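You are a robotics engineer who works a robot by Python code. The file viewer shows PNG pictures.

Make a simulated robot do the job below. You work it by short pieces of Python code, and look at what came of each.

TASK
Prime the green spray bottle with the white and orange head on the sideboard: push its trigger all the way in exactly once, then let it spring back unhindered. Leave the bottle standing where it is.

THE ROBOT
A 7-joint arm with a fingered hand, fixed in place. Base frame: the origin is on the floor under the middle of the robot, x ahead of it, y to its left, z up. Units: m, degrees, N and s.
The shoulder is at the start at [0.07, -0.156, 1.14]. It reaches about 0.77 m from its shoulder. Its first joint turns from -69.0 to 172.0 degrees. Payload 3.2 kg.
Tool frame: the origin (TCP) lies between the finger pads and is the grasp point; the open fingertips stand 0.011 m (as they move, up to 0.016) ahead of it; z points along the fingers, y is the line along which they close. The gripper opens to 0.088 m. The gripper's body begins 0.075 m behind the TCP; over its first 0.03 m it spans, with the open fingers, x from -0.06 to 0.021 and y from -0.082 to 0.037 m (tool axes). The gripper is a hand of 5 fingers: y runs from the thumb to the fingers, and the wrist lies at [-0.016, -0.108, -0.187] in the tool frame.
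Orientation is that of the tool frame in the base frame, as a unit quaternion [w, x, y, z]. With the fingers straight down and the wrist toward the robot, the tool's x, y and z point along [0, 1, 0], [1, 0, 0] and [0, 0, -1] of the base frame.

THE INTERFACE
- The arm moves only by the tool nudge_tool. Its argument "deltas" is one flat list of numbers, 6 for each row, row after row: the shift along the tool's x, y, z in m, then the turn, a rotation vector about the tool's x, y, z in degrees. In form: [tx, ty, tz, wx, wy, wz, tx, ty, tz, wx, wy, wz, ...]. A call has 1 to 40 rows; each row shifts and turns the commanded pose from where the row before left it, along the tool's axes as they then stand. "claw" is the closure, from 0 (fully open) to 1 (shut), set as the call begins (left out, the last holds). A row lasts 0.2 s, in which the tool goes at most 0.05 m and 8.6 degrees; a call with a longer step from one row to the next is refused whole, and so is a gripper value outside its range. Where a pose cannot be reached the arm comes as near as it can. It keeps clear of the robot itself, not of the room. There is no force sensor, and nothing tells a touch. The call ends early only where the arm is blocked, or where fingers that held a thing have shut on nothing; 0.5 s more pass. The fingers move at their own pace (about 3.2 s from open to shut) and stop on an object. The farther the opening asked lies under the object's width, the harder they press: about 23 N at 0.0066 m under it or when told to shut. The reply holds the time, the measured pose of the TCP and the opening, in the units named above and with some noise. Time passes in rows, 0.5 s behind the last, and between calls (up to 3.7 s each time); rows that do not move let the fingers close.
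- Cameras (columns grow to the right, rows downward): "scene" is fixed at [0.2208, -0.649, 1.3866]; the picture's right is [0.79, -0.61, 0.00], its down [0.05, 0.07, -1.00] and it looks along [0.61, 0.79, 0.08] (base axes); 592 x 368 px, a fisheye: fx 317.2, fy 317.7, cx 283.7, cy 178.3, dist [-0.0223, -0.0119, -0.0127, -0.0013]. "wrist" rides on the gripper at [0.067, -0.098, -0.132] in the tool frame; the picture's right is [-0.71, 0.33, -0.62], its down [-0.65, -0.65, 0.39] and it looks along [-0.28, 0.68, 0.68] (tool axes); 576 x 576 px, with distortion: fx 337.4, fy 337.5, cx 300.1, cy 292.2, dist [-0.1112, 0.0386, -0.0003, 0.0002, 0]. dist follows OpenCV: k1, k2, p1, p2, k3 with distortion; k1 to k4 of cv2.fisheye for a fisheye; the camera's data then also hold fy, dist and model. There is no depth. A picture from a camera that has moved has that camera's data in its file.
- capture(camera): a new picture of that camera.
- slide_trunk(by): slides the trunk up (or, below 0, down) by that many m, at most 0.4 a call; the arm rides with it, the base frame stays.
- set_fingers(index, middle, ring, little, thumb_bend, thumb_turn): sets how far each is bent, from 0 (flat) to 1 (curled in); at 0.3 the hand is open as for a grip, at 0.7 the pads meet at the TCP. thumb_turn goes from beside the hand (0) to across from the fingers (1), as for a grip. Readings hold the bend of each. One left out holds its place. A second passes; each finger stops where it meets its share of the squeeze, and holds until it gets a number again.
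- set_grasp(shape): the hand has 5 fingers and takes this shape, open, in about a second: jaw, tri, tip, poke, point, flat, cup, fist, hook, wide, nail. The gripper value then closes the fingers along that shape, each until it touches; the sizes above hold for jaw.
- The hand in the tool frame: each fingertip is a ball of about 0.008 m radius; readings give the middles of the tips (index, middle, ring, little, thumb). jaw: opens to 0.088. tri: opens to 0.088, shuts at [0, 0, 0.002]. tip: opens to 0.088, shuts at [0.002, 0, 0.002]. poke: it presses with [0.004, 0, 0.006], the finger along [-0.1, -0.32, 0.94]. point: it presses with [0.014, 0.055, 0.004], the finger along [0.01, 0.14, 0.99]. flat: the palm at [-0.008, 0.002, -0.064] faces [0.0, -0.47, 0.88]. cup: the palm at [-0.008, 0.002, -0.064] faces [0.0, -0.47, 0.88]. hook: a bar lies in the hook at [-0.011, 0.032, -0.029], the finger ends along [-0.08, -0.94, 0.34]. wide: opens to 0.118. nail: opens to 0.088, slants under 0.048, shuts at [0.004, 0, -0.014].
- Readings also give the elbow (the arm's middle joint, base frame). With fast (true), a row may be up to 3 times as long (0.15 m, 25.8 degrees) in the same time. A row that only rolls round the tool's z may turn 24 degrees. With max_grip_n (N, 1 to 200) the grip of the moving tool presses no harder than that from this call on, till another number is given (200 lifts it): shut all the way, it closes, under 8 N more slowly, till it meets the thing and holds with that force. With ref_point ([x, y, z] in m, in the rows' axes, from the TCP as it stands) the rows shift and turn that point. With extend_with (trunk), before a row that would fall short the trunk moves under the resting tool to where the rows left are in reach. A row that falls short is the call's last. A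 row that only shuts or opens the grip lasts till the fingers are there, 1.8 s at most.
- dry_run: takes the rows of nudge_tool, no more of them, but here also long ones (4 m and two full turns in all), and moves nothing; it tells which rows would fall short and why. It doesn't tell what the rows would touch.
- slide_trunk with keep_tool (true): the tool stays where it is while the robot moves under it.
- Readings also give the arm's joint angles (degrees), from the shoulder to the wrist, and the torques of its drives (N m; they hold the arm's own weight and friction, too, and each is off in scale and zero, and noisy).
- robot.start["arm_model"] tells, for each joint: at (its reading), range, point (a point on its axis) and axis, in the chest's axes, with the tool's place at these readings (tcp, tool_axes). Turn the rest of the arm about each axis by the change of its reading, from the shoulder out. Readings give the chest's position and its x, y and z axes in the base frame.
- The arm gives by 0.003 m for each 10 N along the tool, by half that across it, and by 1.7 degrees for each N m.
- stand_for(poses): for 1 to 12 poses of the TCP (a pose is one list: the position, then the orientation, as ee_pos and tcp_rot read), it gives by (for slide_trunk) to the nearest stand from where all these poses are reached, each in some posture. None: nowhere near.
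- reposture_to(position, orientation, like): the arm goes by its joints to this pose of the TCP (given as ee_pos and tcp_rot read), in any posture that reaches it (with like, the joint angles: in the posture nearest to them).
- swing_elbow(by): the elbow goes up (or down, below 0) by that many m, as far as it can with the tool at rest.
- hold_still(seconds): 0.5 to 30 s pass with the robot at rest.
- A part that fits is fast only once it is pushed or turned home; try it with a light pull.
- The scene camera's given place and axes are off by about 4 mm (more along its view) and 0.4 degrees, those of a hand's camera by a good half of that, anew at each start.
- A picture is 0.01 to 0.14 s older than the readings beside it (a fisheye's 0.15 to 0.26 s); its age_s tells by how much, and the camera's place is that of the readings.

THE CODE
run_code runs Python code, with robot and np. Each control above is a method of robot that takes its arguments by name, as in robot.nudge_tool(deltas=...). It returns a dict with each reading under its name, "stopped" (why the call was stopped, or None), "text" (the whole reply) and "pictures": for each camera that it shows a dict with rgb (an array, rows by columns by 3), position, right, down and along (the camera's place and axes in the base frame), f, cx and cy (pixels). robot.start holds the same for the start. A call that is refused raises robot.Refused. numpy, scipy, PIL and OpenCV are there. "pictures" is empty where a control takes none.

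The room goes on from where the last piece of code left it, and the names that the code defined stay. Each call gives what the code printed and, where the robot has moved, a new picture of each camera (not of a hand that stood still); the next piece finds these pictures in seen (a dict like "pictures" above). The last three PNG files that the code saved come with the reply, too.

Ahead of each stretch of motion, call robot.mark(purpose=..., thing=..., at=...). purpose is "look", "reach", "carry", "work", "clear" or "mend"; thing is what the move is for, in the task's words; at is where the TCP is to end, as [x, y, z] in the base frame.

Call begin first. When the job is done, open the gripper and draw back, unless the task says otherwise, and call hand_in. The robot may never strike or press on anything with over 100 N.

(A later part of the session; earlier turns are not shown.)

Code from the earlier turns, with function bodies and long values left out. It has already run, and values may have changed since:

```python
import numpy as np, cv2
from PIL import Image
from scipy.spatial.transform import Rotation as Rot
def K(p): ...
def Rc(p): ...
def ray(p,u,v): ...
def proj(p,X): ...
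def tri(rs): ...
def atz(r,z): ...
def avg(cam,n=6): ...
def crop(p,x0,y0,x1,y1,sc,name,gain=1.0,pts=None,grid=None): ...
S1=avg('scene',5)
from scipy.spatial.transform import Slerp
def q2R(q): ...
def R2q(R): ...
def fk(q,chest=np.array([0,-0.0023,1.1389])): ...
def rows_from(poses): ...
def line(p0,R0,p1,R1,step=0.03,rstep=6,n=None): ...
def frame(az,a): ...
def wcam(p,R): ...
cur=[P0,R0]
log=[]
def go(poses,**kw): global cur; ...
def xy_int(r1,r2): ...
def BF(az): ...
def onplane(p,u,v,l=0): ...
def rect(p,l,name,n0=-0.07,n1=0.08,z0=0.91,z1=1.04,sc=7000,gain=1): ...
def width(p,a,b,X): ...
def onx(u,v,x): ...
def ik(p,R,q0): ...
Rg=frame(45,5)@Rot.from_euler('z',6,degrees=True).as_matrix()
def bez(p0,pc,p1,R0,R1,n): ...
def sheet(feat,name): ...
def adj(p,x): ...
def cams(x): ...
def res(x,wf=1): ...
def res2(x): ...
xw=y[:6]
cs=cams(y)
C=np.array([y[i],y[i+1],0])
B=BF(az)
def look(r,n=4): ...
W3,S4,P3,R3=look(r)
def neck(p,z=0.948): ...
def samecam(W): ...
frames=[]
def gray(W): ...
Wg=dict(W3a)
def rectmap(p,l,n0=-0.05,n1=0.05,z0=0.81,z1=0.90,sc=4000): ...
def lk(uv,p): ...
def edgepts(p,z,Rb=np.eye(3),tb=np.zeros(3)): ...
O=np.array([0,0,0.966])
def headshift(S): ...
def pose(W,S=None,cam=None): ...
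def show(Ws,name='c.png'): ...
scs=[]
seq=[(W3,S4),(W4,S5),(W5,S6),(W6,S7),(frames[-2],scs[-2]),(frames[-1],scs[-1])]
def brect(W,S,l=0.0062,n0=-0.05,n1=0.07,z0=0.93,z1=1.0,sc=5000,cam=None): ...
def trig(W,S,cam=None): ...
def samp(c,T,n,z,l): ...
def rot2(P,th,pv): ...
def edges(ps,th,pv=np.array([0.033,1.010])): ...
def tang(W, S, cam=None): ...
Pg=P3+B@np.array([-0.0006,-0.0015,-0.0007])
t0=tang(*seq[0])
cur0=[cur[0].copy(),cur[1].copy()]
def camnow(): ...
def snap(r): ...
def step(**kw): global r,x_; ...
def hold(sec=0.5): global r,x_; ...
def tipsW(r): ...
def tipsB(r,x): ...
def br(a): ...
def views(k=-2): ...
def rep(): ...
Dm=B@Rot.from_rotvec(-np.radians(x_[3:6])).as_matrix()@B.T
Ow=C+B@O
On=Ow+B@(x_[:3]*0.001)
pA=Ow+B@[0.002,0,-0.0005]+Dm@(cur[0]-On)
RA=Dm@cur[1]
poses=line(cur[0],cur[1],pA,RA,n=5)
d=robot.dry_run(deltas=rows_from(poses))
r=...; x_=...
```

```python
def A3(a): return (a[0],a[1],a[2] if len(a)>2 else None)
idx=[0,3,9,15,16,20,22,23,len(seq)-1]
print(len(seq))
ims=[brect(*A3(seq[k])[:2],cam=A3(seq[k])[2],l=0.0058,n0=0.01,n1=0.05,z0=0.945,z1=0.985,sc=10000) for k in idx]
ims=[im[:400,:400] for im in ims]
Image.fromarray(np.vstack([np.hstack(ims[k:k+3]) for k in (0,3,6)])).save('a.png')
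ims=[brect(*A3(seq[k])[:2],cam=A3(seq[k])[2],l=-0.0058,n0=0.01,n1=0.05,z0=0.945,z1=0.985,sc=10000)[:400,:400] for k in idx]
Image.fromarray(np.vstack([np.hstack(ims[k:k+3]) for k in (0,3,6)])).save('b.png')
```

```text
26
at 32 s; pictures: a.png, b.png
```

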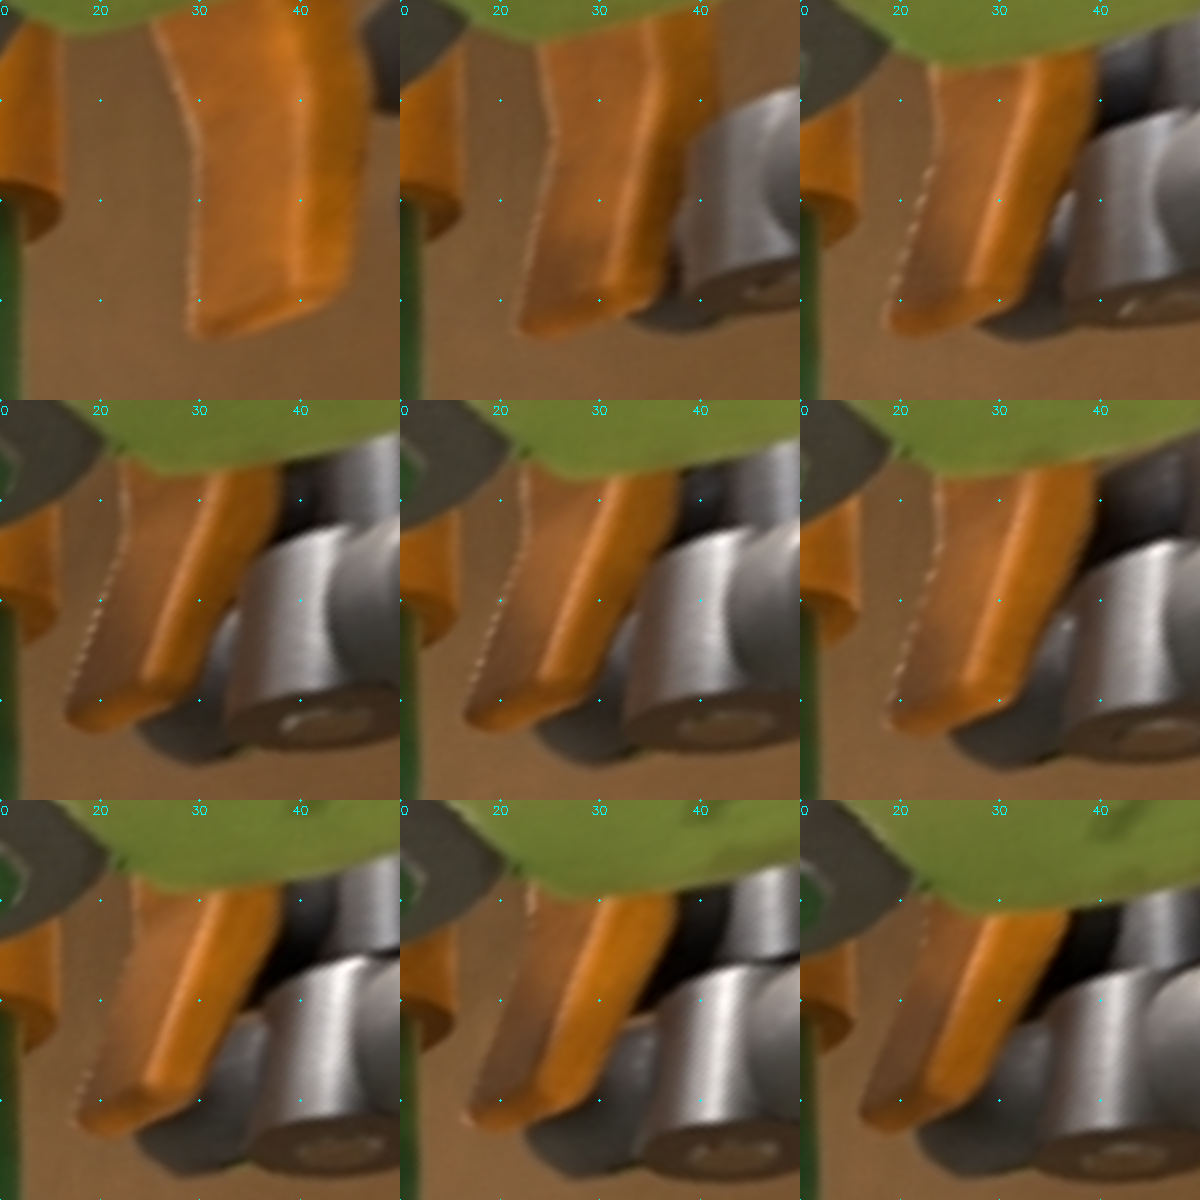

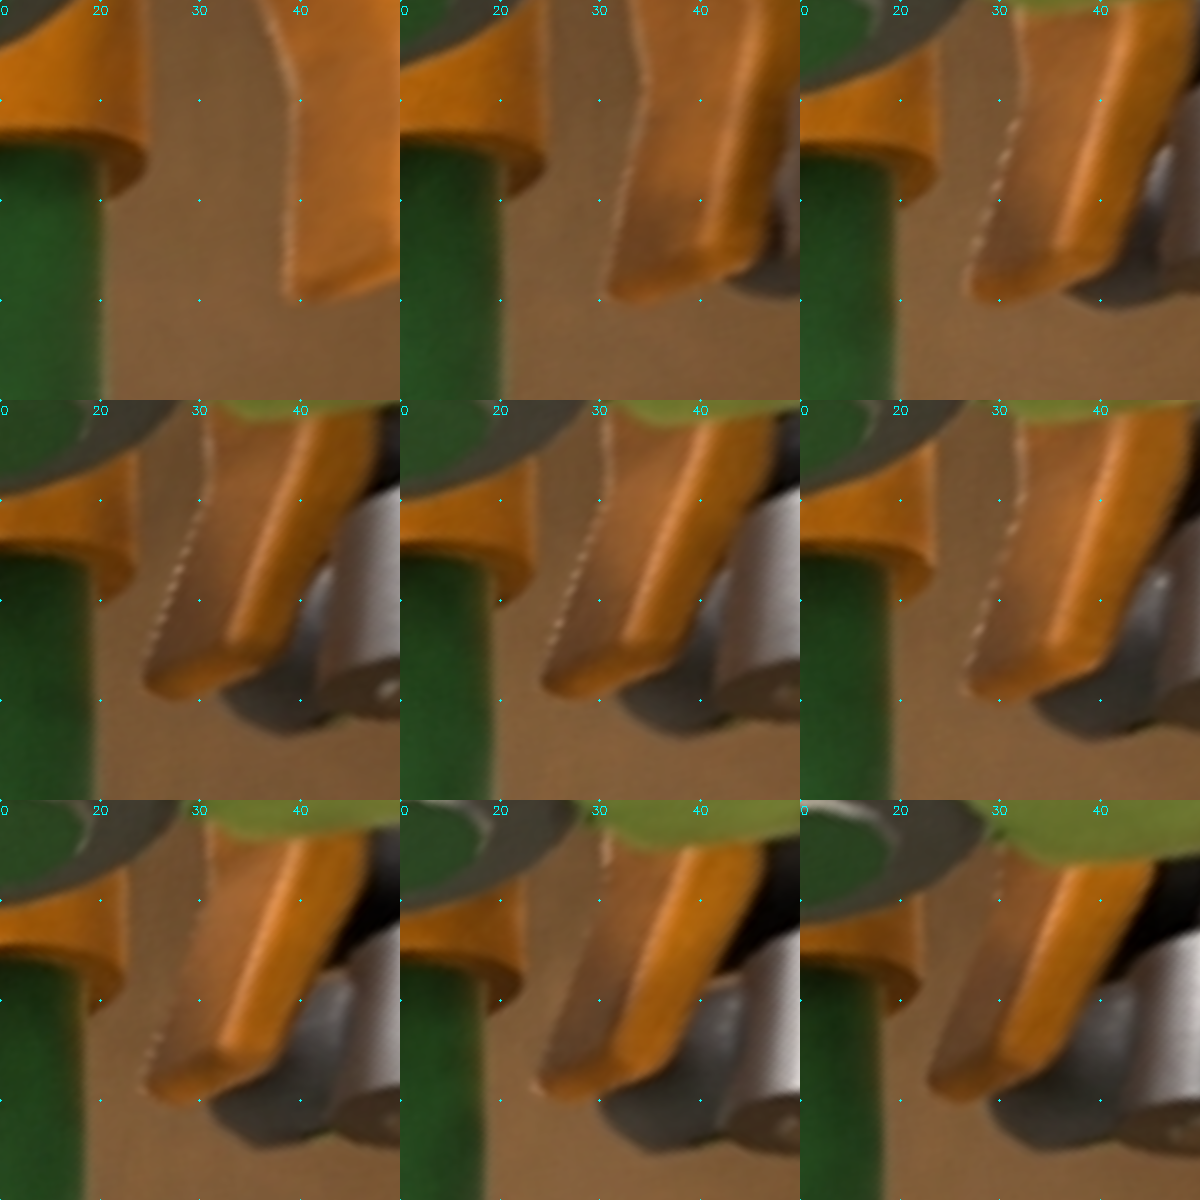

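```python
def tipn(a):
    W,S,cam=A3(a);x,T,c=pose(W,S,cam)
    # front-left outline of the lower part, by colour
    ns=np.linspace(0.020,0.050,301)[None];zs=np.linspace(0.959,0.969,11)[:,None]
    im=samp(c,T,ns,zs,0.0058);g=cv2.GaussianBlur(im[...,0]-im[...,2],(9,1),2);e=[]
    for row in g:
        k=row.argmax();th=(row[k]+row[k:k+90].min())/2;e.append(ns[0,k+np.argmax(row[k:]<th)])
    return float(np.mean(e)*1000)
n0_=tipn(seq[1])
def rep():
    tv=n0_-tipn(seq[-1]);D=cur[1]@cur0[1].T
    inhand=cur[1].T@(C+B@(O+x_[:3]*0.001)-cur[0])*1000
    print('  travel',round(tv,2),'collar in hand',inhand.round(1),r['joint torques'],(tipsB(r,x_)[[0,1,4]]*1000).round(1).ravel());return tv
print([round(n0_-tipn(a),1) for a in seq]);rep()
step(index=0.93);rep();views()
```

```text
[-1.3, 0.0, 3.0, 7.4, 7.3, 6.0, 7.3, 8.7, 9.3, 9.2, 7.5, 10.4, 10.8, 10.8, 11.9, 12.0, 12.0, 11.4, 10.4, 9.2, 9.5, 10.6, 10.9, 11.5, 12.4, 12.5]
  travel 12.47 collar in hand [  1.3 -22.8   0.9] [14.29, 1.66, 1.68, -4.93, -0.36, -0.9, 0.27] [ 33.6  -1.7 956.9  40.6  -7.5 975.  -23.3  -0.8 965.3]
32.8 [0.71, 0.62, 0.1, 0.08, 0.36, 0.97] [0.0079, 0.0092, 0.0006] [-0.0095, 0.0168, 0.003] [0.0019, -0.0484, 0.0032] 0.042 [ 0.3  0.8  1.1 -0.7 -1.6  0.4] None
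  travel 12.41 collar in hand [  1.1 -23.7   1.1] [14.79, 1.61, 1.58, -5.34, -0.46, -0.95, 0.25] [ 33.1  -2.5 957.   41.1  -7.  973.8 -24.2  -0.6 965.4]
at 33 s; pictures: scene, wrist, a.png, b.png, c.png
```

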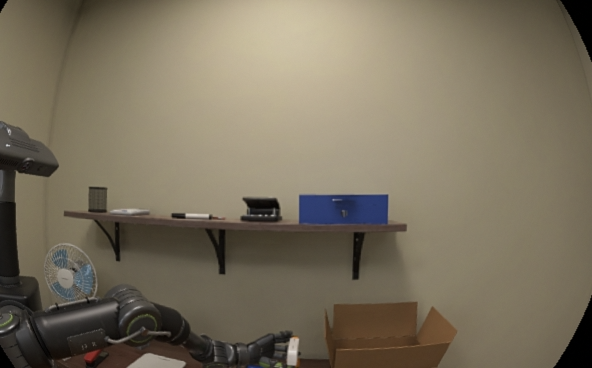

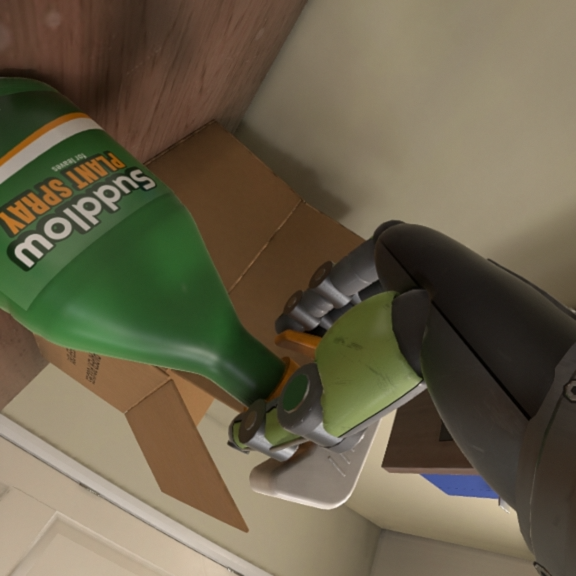

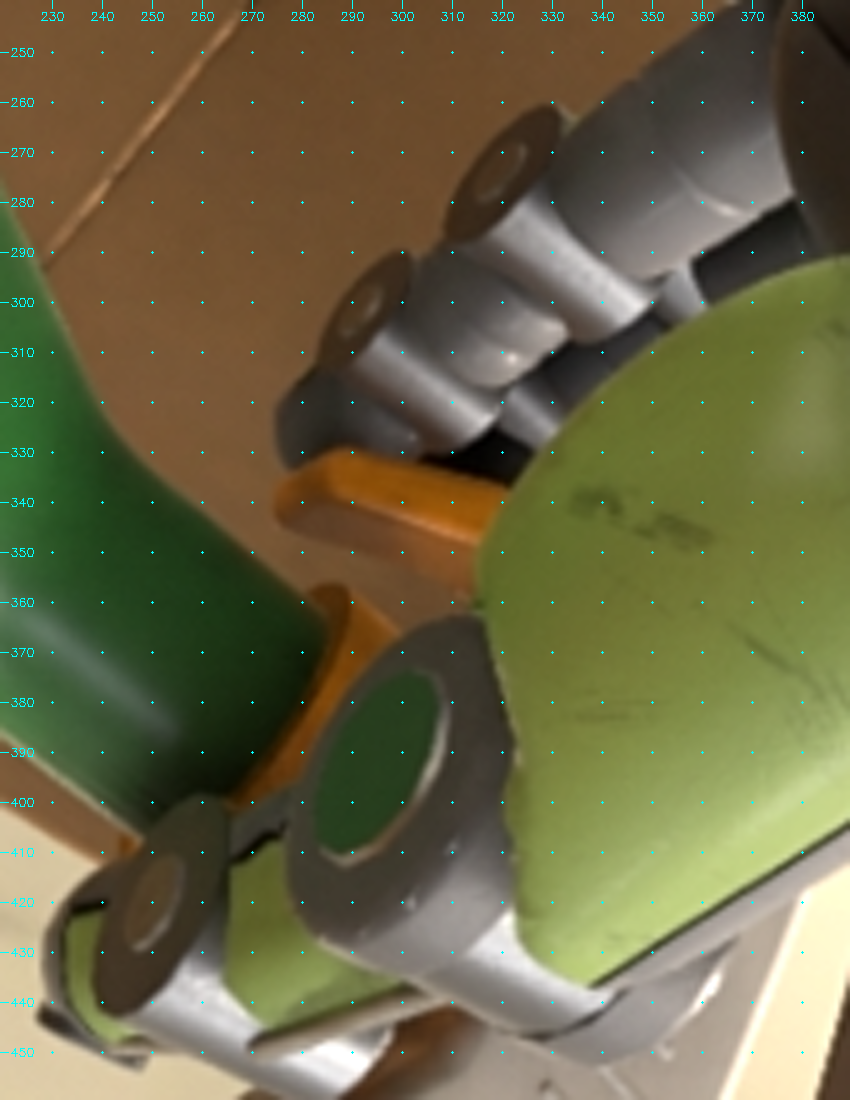

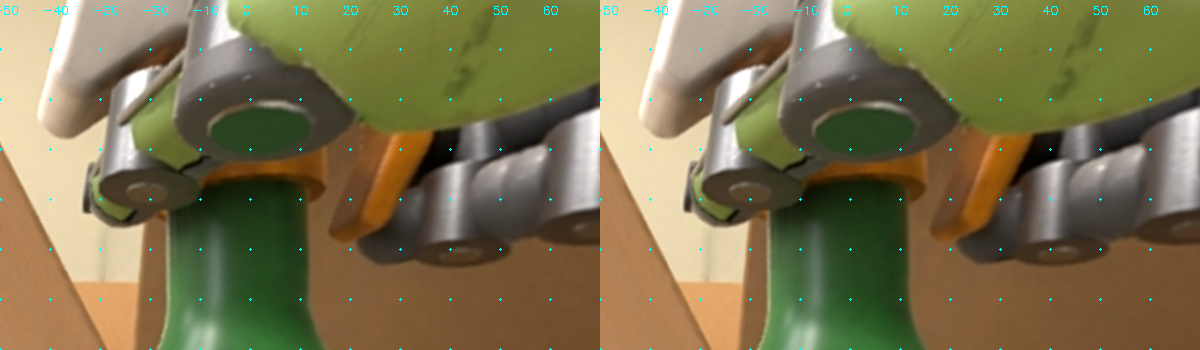

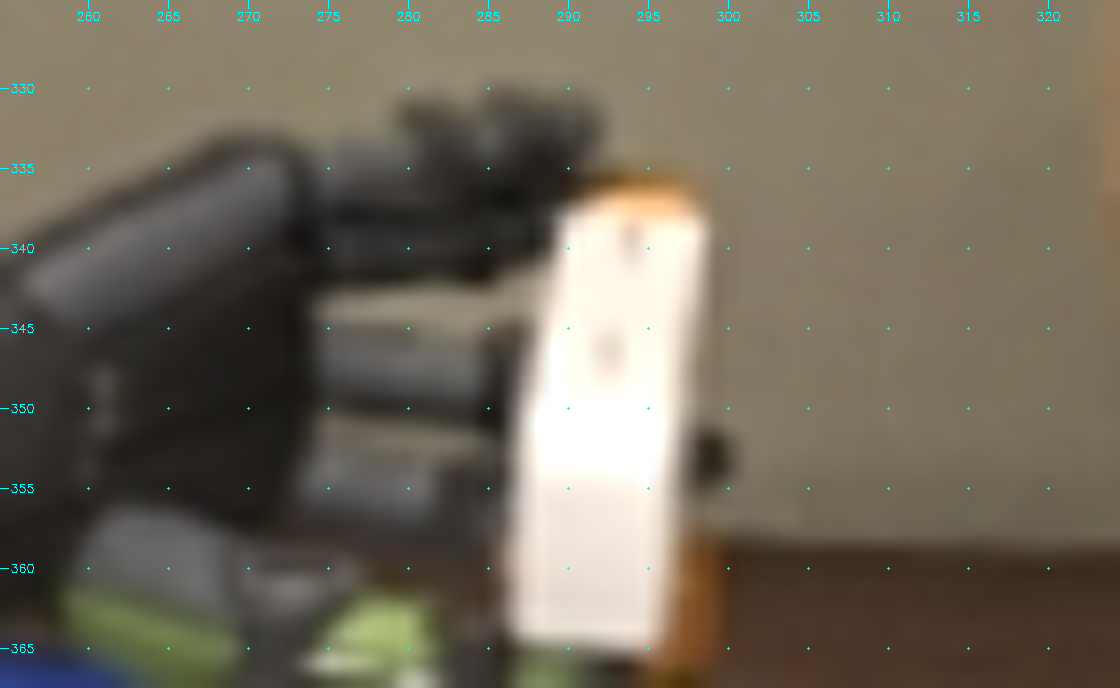

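```python
k0=len(seq)-1
piv=tipsW(r)[4]+B@[0.008,0,0]
Dm=Rot.from_rotvec(B[:,1]*np.radians(2.8)).as_matrix()
pB=piv+B@[0.003,0,-0.0003]+Dm@(cur[0]-piv);RB=Dm@cur[1]
robot.mark(purpose='work',thing='trigger of the green spray bottle',at=[float(v) for v in pB])
r=go(line(cur[0],cur[1],pB,RB,n=2));x_=snap(r);tv=rep()
if tv>12.0 and tipsB(r,x_)[0,2]>0.9535:
    step(index=0.97);rep()
views(k0)
```

```text
time_s: 33.6
ee_pos: [0.7289, -0.0499, 0.9662]
tcp_rot: [0.606, 0.29, 0.671, -0.313]
opening: 0.0419
shape: fingers
bend: [0.71, 0.62, 0.1, 0.08, 0.36, 0.96]
fingertips: [[0.0092, 0.0092, -0.0009], [-0.0095, 0.0168, 0.003], [-0.0325, 0.073, -0.014], [-0.0525, 0.058, -0.0289], [0.0029, -0.0483, 0.0036]]
joint angles: [105.1, -11.9, 20.5, 57.4, -140.3, -52.9, 46.5]
joint torques: [13.66, 1.47, 1.4, -5.16, -0.24, -0.85, 0.18]
elbow: [0.3103, -0.0952, 1.1769]
joints allow a turn about the tool's z of: [40.0, -40.0]
trunk travel left (down, up): [-0.766, 0.074]
chest position: [0.0004, -0.0005, 1.1401]
chest axes: [[1.0, 0.0001, -0.0013], [-0.0001, 1.0, 0.0002], [0.0013, -0.0002, 1.0]]
err [0.0014 0.001  0.0007] [ 0.1643 -0.0208  0.0558]
33.6 [0.71, 0.62, 0.1, 0.08, 0.36, 0.96] [0.0092, 0.0092, -0.0009] [-0.0095, 0.0168, 0.003] [0.0029, -0.0483, 0.0036] 0.0419 [ 3.1  1.1 -0.5 -0.4 -0.2  0.8] None
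  travel 12.28 collar in hand [  1.6 -23.8   0.8] [13.66, 1.47, 1.4, -5.16, -0.24, -0.85, 0.18] [ 33.1  -1.5 955.5  41.4  -7.6 973.3 -24.1  -1.1 965.4]
34.5 [0.71, 0.62, 0.1, 0.08, 0.36, 0.96] [0.0092, 0.0092, -0.0009] [-0.0095, 0.0168, 0.003] [0.0029, -0.0483, 0.0036] 0.042 [ 3.1  1.1 -0.7 -0.3 -0.1  1.3] None
  travel 12.37 collar in hand [  1.8 -23.9   0.8] [12.92, 1.96, 1.31, -4.74, -0.12, -0.69, 0.21] [ 33.2  -1.8 955.8  41.4  -8.  973.6 -24.   -0.9 965.5]
at 35 s; pictures: scene, wrist, a.png, b.png, c.png
```

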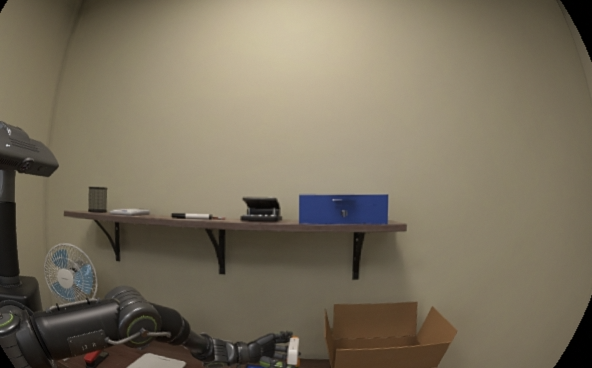

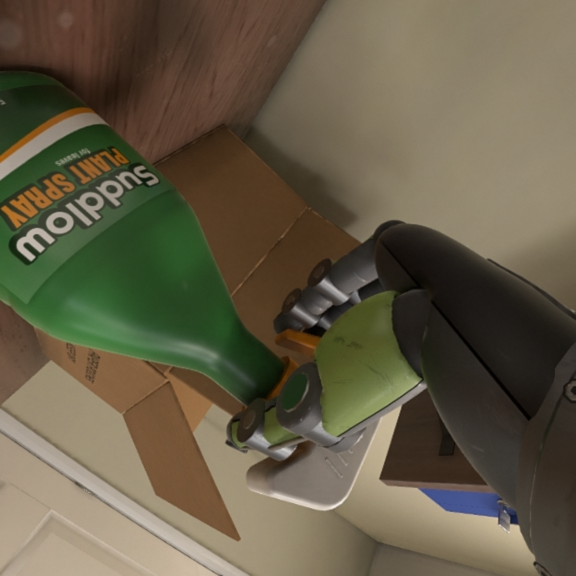

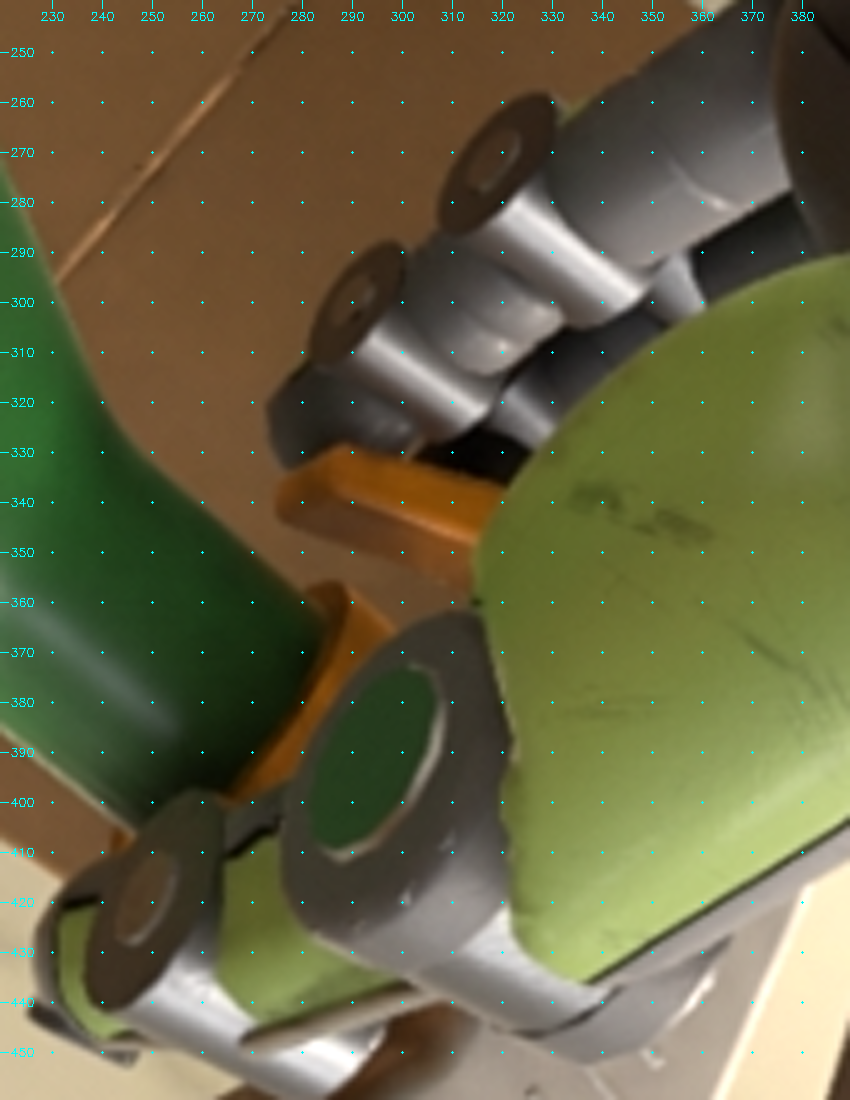

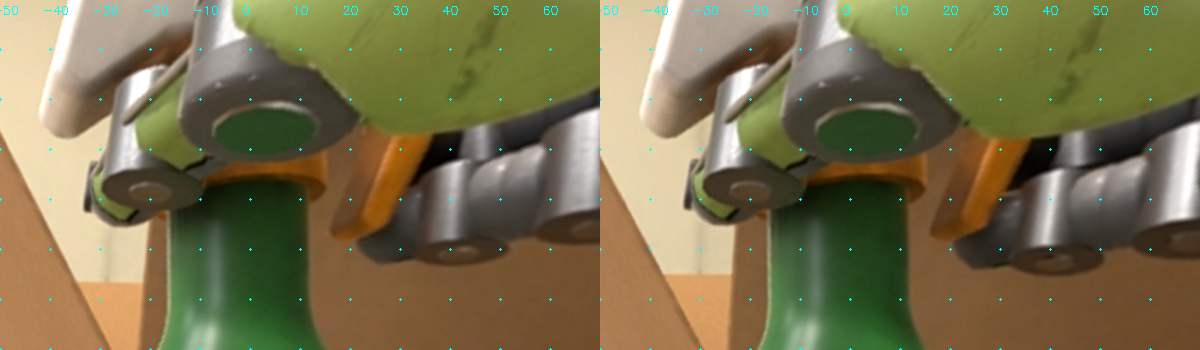

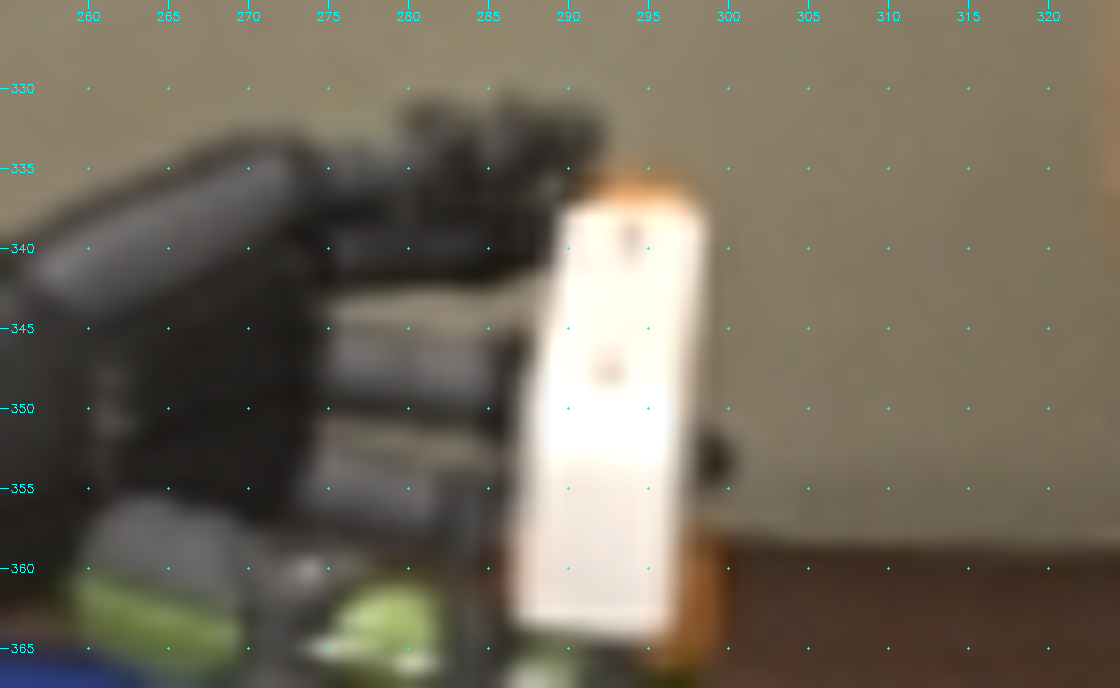

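```python
idx=list(range(len(seq)-6,len(seq)))
ims=[brect(*A3(seq[k])[:2],cam=A3(seq[k])[2],l=-0.0058,n0=0.012,n1=0.042,z0=0.948,z1=0.978,sc=13334)[:400,:400] for k in idx]
for im in ims: cv2.line(im,(int((0.0227-0.012)*13334),0),(int((0.0227-0.012)*13334),399),(0,0,255),1)
Image.fromarray(np.vstack([np.hstack(ims[k:k+3]) for k in (0,3)])).save('a.png')
def gap(a):
    W,S,cam=A3(a);x,T,c=pose(W,S,cam)
    ns=np.linspace(0.020,0.034,141)[None];zs=np.linspace(0.959,0.968,10)[:,None]
    g=cv2.GaussianBlur(samp(c,T,ns,zs,0.0058)[...,0],(15,1),3)
    return round(float(ns[0,np.gradient(g,axis=1).argmax(1)].mean()*1000),2)
print([gap(a) for a in seq[-8:]])
print([rr['opening'] for rr in log[-10:]])
```

```text
[26.79, 26.61, 25.79, 24.81, 24.84, 24.88, 24.87, 24.81]
[0.0446, 0.0449, 0.0442, 0.0442, 0.0426, 0.0426, 0.042, 0.0419, 0.0419, 0.042]
at 35 s; pictures: a.png
```

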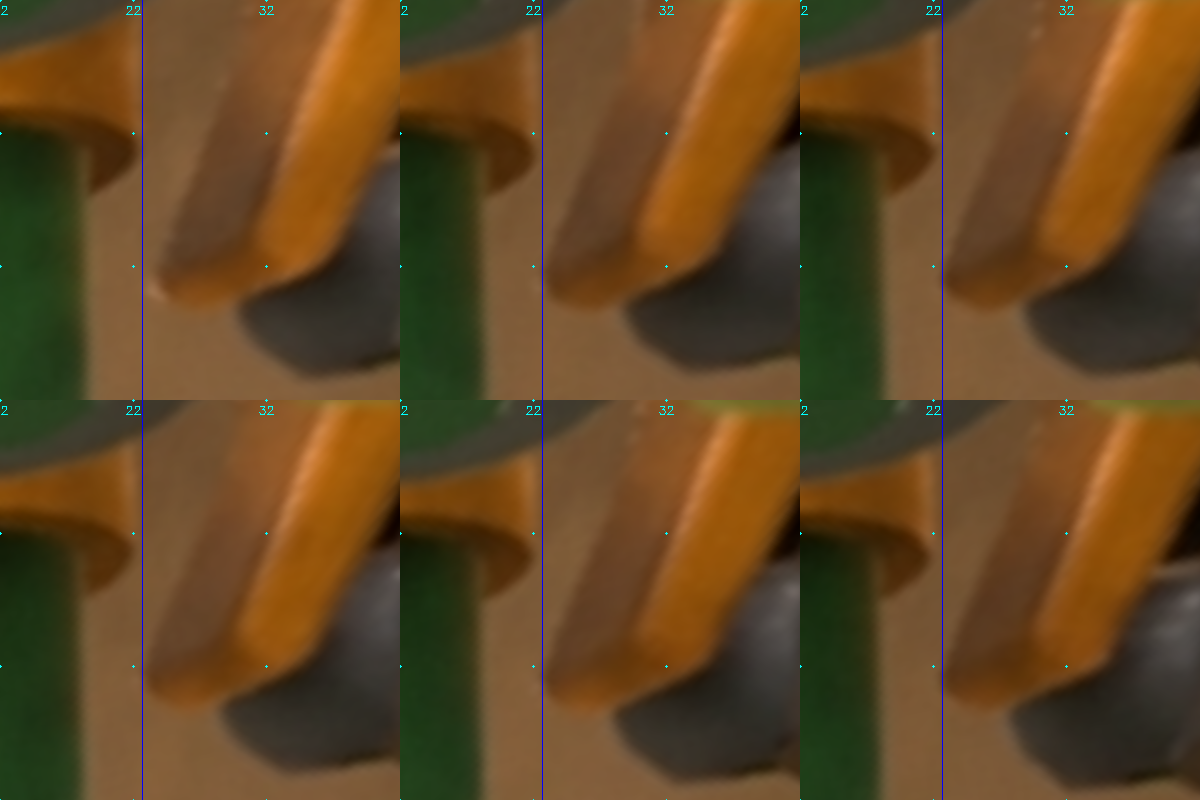

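```python
robot.mark(purpose='clear',thing='trigger of the green spray bottle',at=[float(v) for v in cur[0]])
step(index=0.3,middle=0.3,thumb_bend=0.32);rep();views(0)
```

```text
36.0 [0.38, 0.3, 0.1, 0.08, 0.33, 0.97] [0.0099, 0.041, 0.0003] [-0.0105, 0.0508, 0.0029] [0.002, -0.0451, 0.002] 0.0725 [ 6.8  2.2  0.5 -1.2  3.1 -2.9] None
  travel -0.77 collar in hand [  0.4 -20.4  -0.7] [14.52, 1.09, 1.74, -5.27, -0.58, -0.72, 0.23] [ 61.9  -2.5 955.1  71.8  -7.3 975.  -24.2  -2.5 963.8]
at 36 s; pictures: scene, wrist, a.png, b.png, c.png
```

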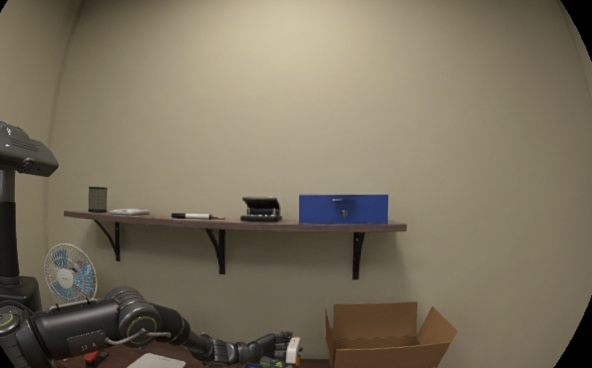

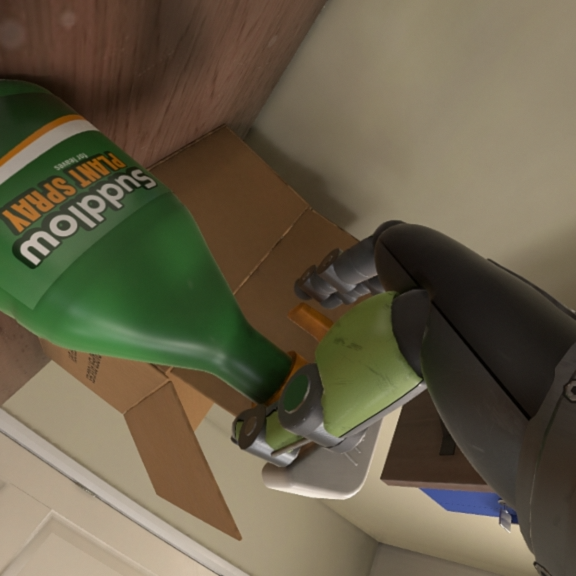

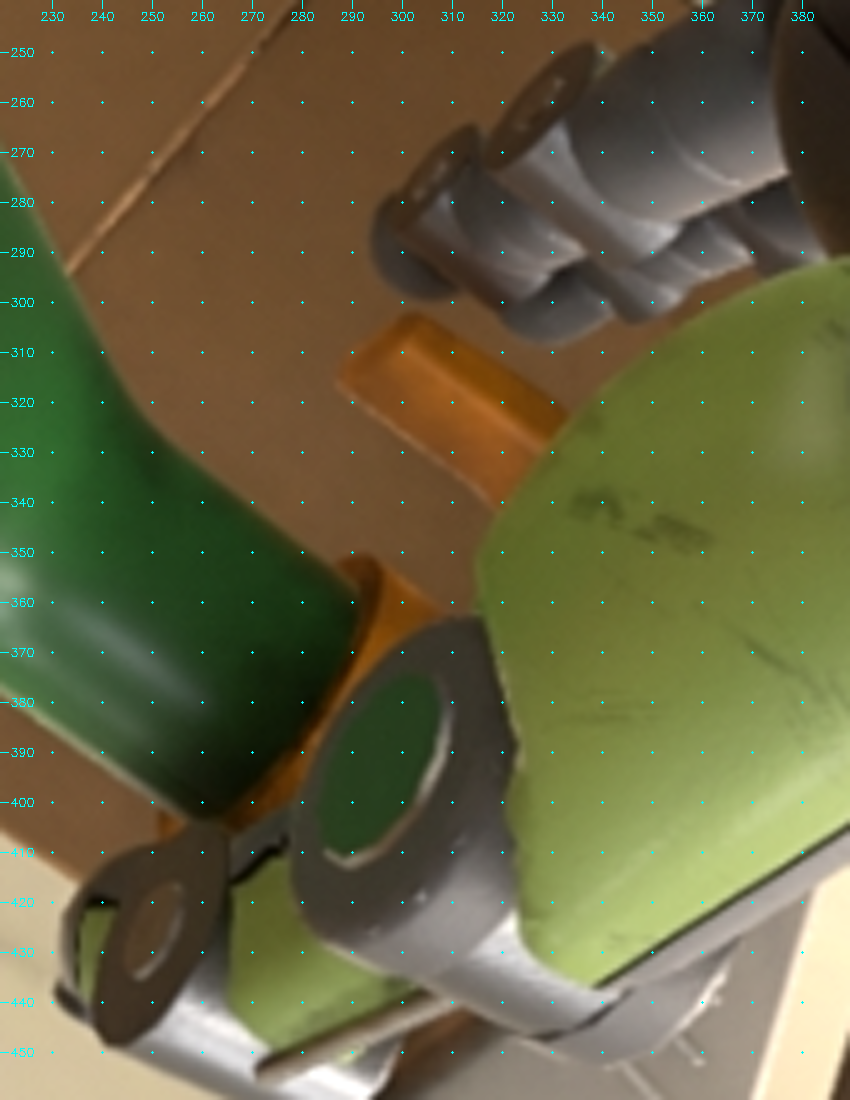

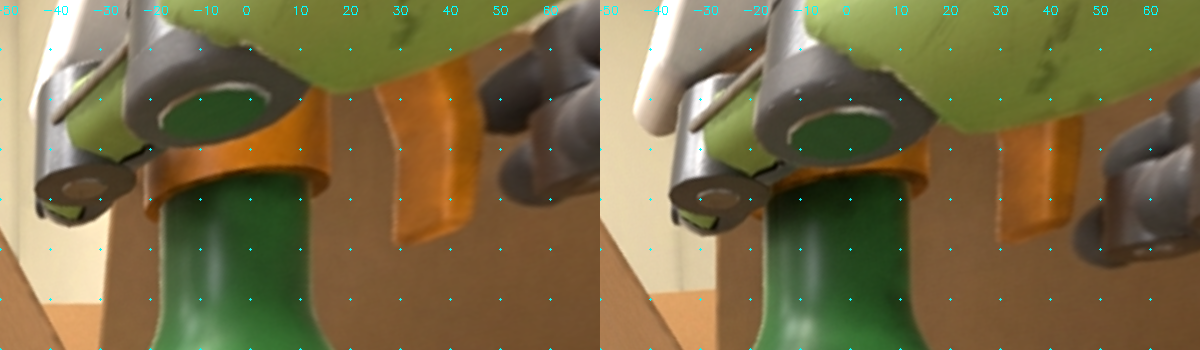

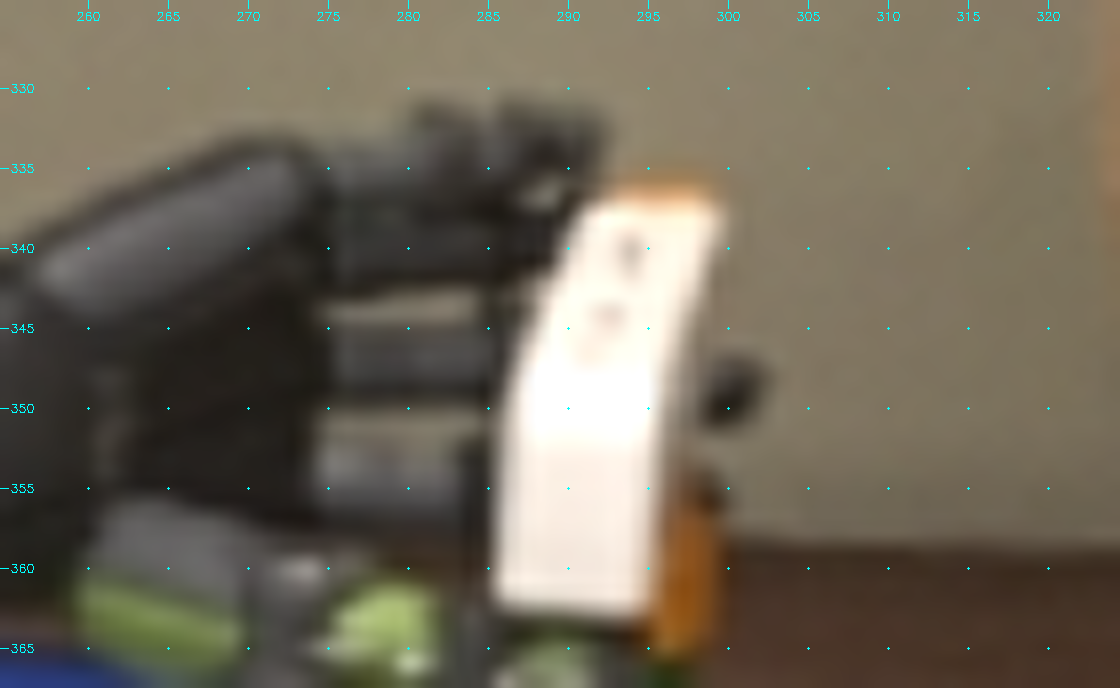

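```python
offs=np.array([[0,0,0],[-3,0,0],[-6,0,0],[-9,0,0],[-11,1,0],[-12,7,0],[-12,20,0],[-13,40,0],[-18,62,3],[-30,84,9],[-48,101,17],[-68,113,25],[-82,120,30]])*0.001
sl=Slerp([0,1],Rot.from_matrix([cur[1],Rg]))
ts=[0]*8+[0.15,0.4,0.65,0.87,1]
poses=[(cur[0]+B@o,sl(t).as_matrix()) for o,t in zip(offs,ts)]
d=robot.dry_run(deltas=rows_from(poses));print(d['text'])
if 'every row is in reach' in d['text']:
    robot.mark(purpose='clear',thing='green spray bottle',at=[float(v) for v in poses[-1][0]])
    r=go(poses,claw=0)
    Wf=adj(avg('wrist',3),xw);Sf=avg('scene',4)
    a=rect(cs['W2'],0.006,'a.png',n0=-0.08,n1=0.08,z0=0.78,z1=1.04,sc=3500);b=rect(Wf,0.006,'a.png',n0=-0.08,n1=0.08,z0=0.78,z1=1.04,sc=3500)
    Image.fromarray(np.hstack([a,b])).save('a.png')
    a=crop(S1,270,295,350,368,7,'b.png',1.2,grid=10);b=crop(Sf,270,295,350,368,7,'b.png',1.2,grid=10)
    Image.fromarray(np.hstack([a,b])).save('b.png')
```

```text
every row is in reach
fingertips at the last pose, as now bent (base frame): [[0.616, 0.006, 0.991], [0.624, 0.009, 1.01], [0.627, 0.033, 1.036], [0.606, 0.03, 1.057], [0.554, -0.056, 0.989]]
time_s: 39.5
ee_pos: [0.5863, -0.0237, 0.9957]
tcp_rot: [0.636, 0.317, 0.666, -0.227]
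opening: 0.0871
shape: jaw
bend: [0.3, 0.3, 0.3, 0.3, 0.31, 0.98]
fingertips: [[0.0089, 0.0504, -0.0017], [-0.0098, 0.0519, 0.0032], [-0.0285, 0.0521, -0.0013], [-0.0455, 0.0468, -0.0204], [0.0003, -0.0528, 0.0024]]
joint angles: [128.4, -9.3, 28.9, 105.9, -147.1, -78.6, 70.6]
joint torques: [10.86, 3.49, 1.85, -3.62, -0.54, -1.1, 0.21]
elbow: [0.2779, -0.1013, 1.2709]
joints allow a turn about the tool's z of: [70.0, -110.0]
trunk travel left (down, up): [-0.766, 0.074]
chest position: [0.001, -0.0007, 1.1403]
chest axes: [[1.0, 0.0, -0.0008], [0.0, 1.0, 0.0004], [0.0008, -0.0004, 1.0]]
err [ 0.0014 -0.0008  0.0002] [ 0.0999  0.0393 -0.1807]
at 39 s; pictures: scene, wrist, a.png, b.png
```

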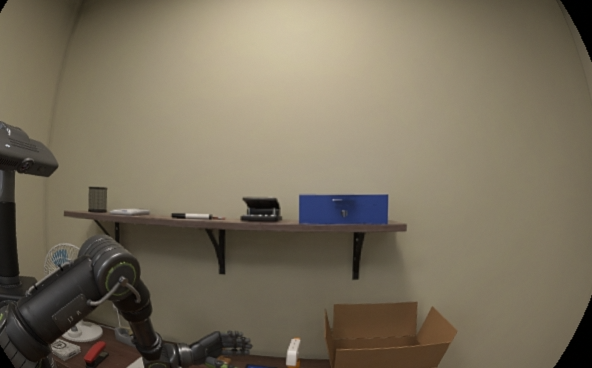

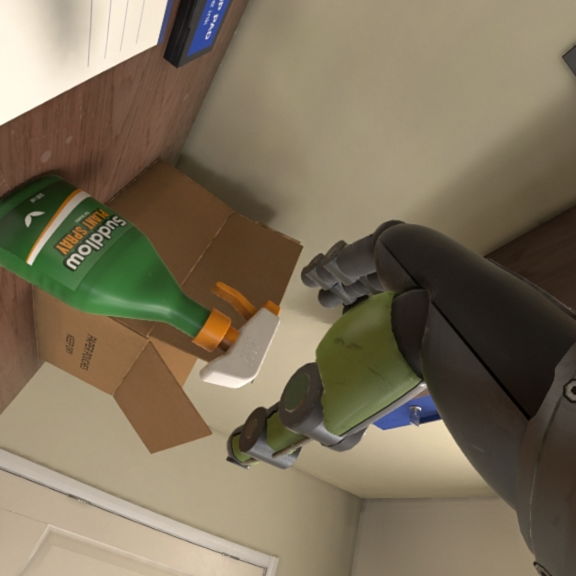

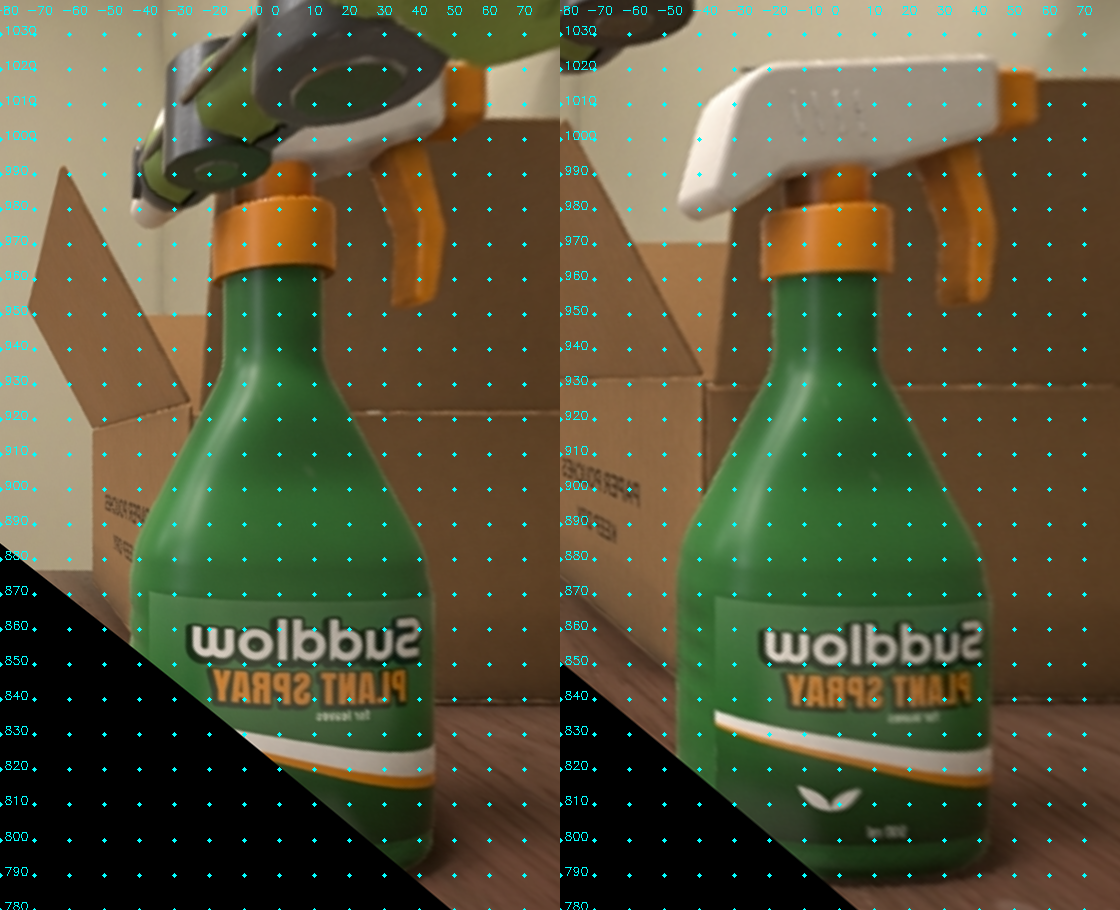

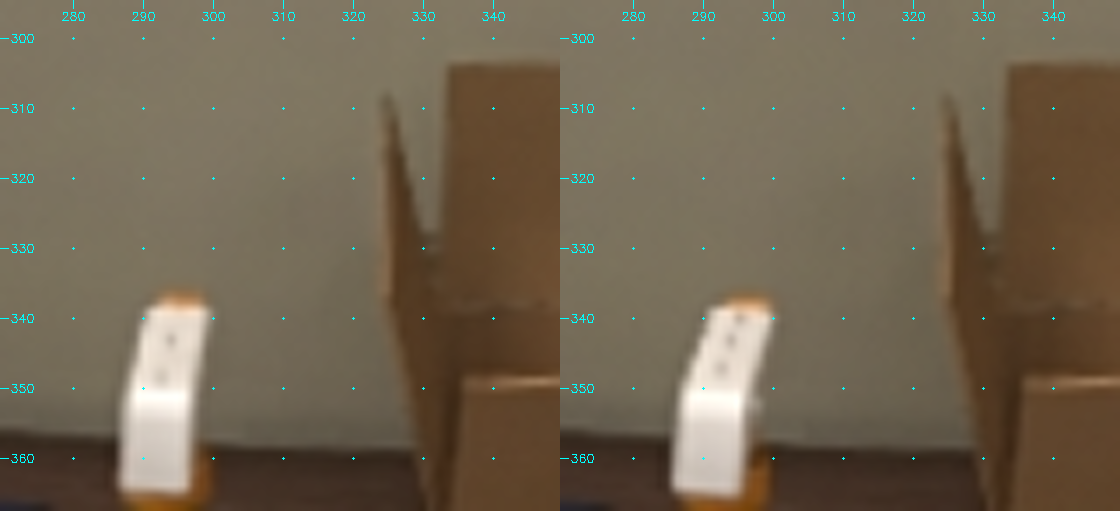

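Request:
hand_in()

```text
Handed in.
```

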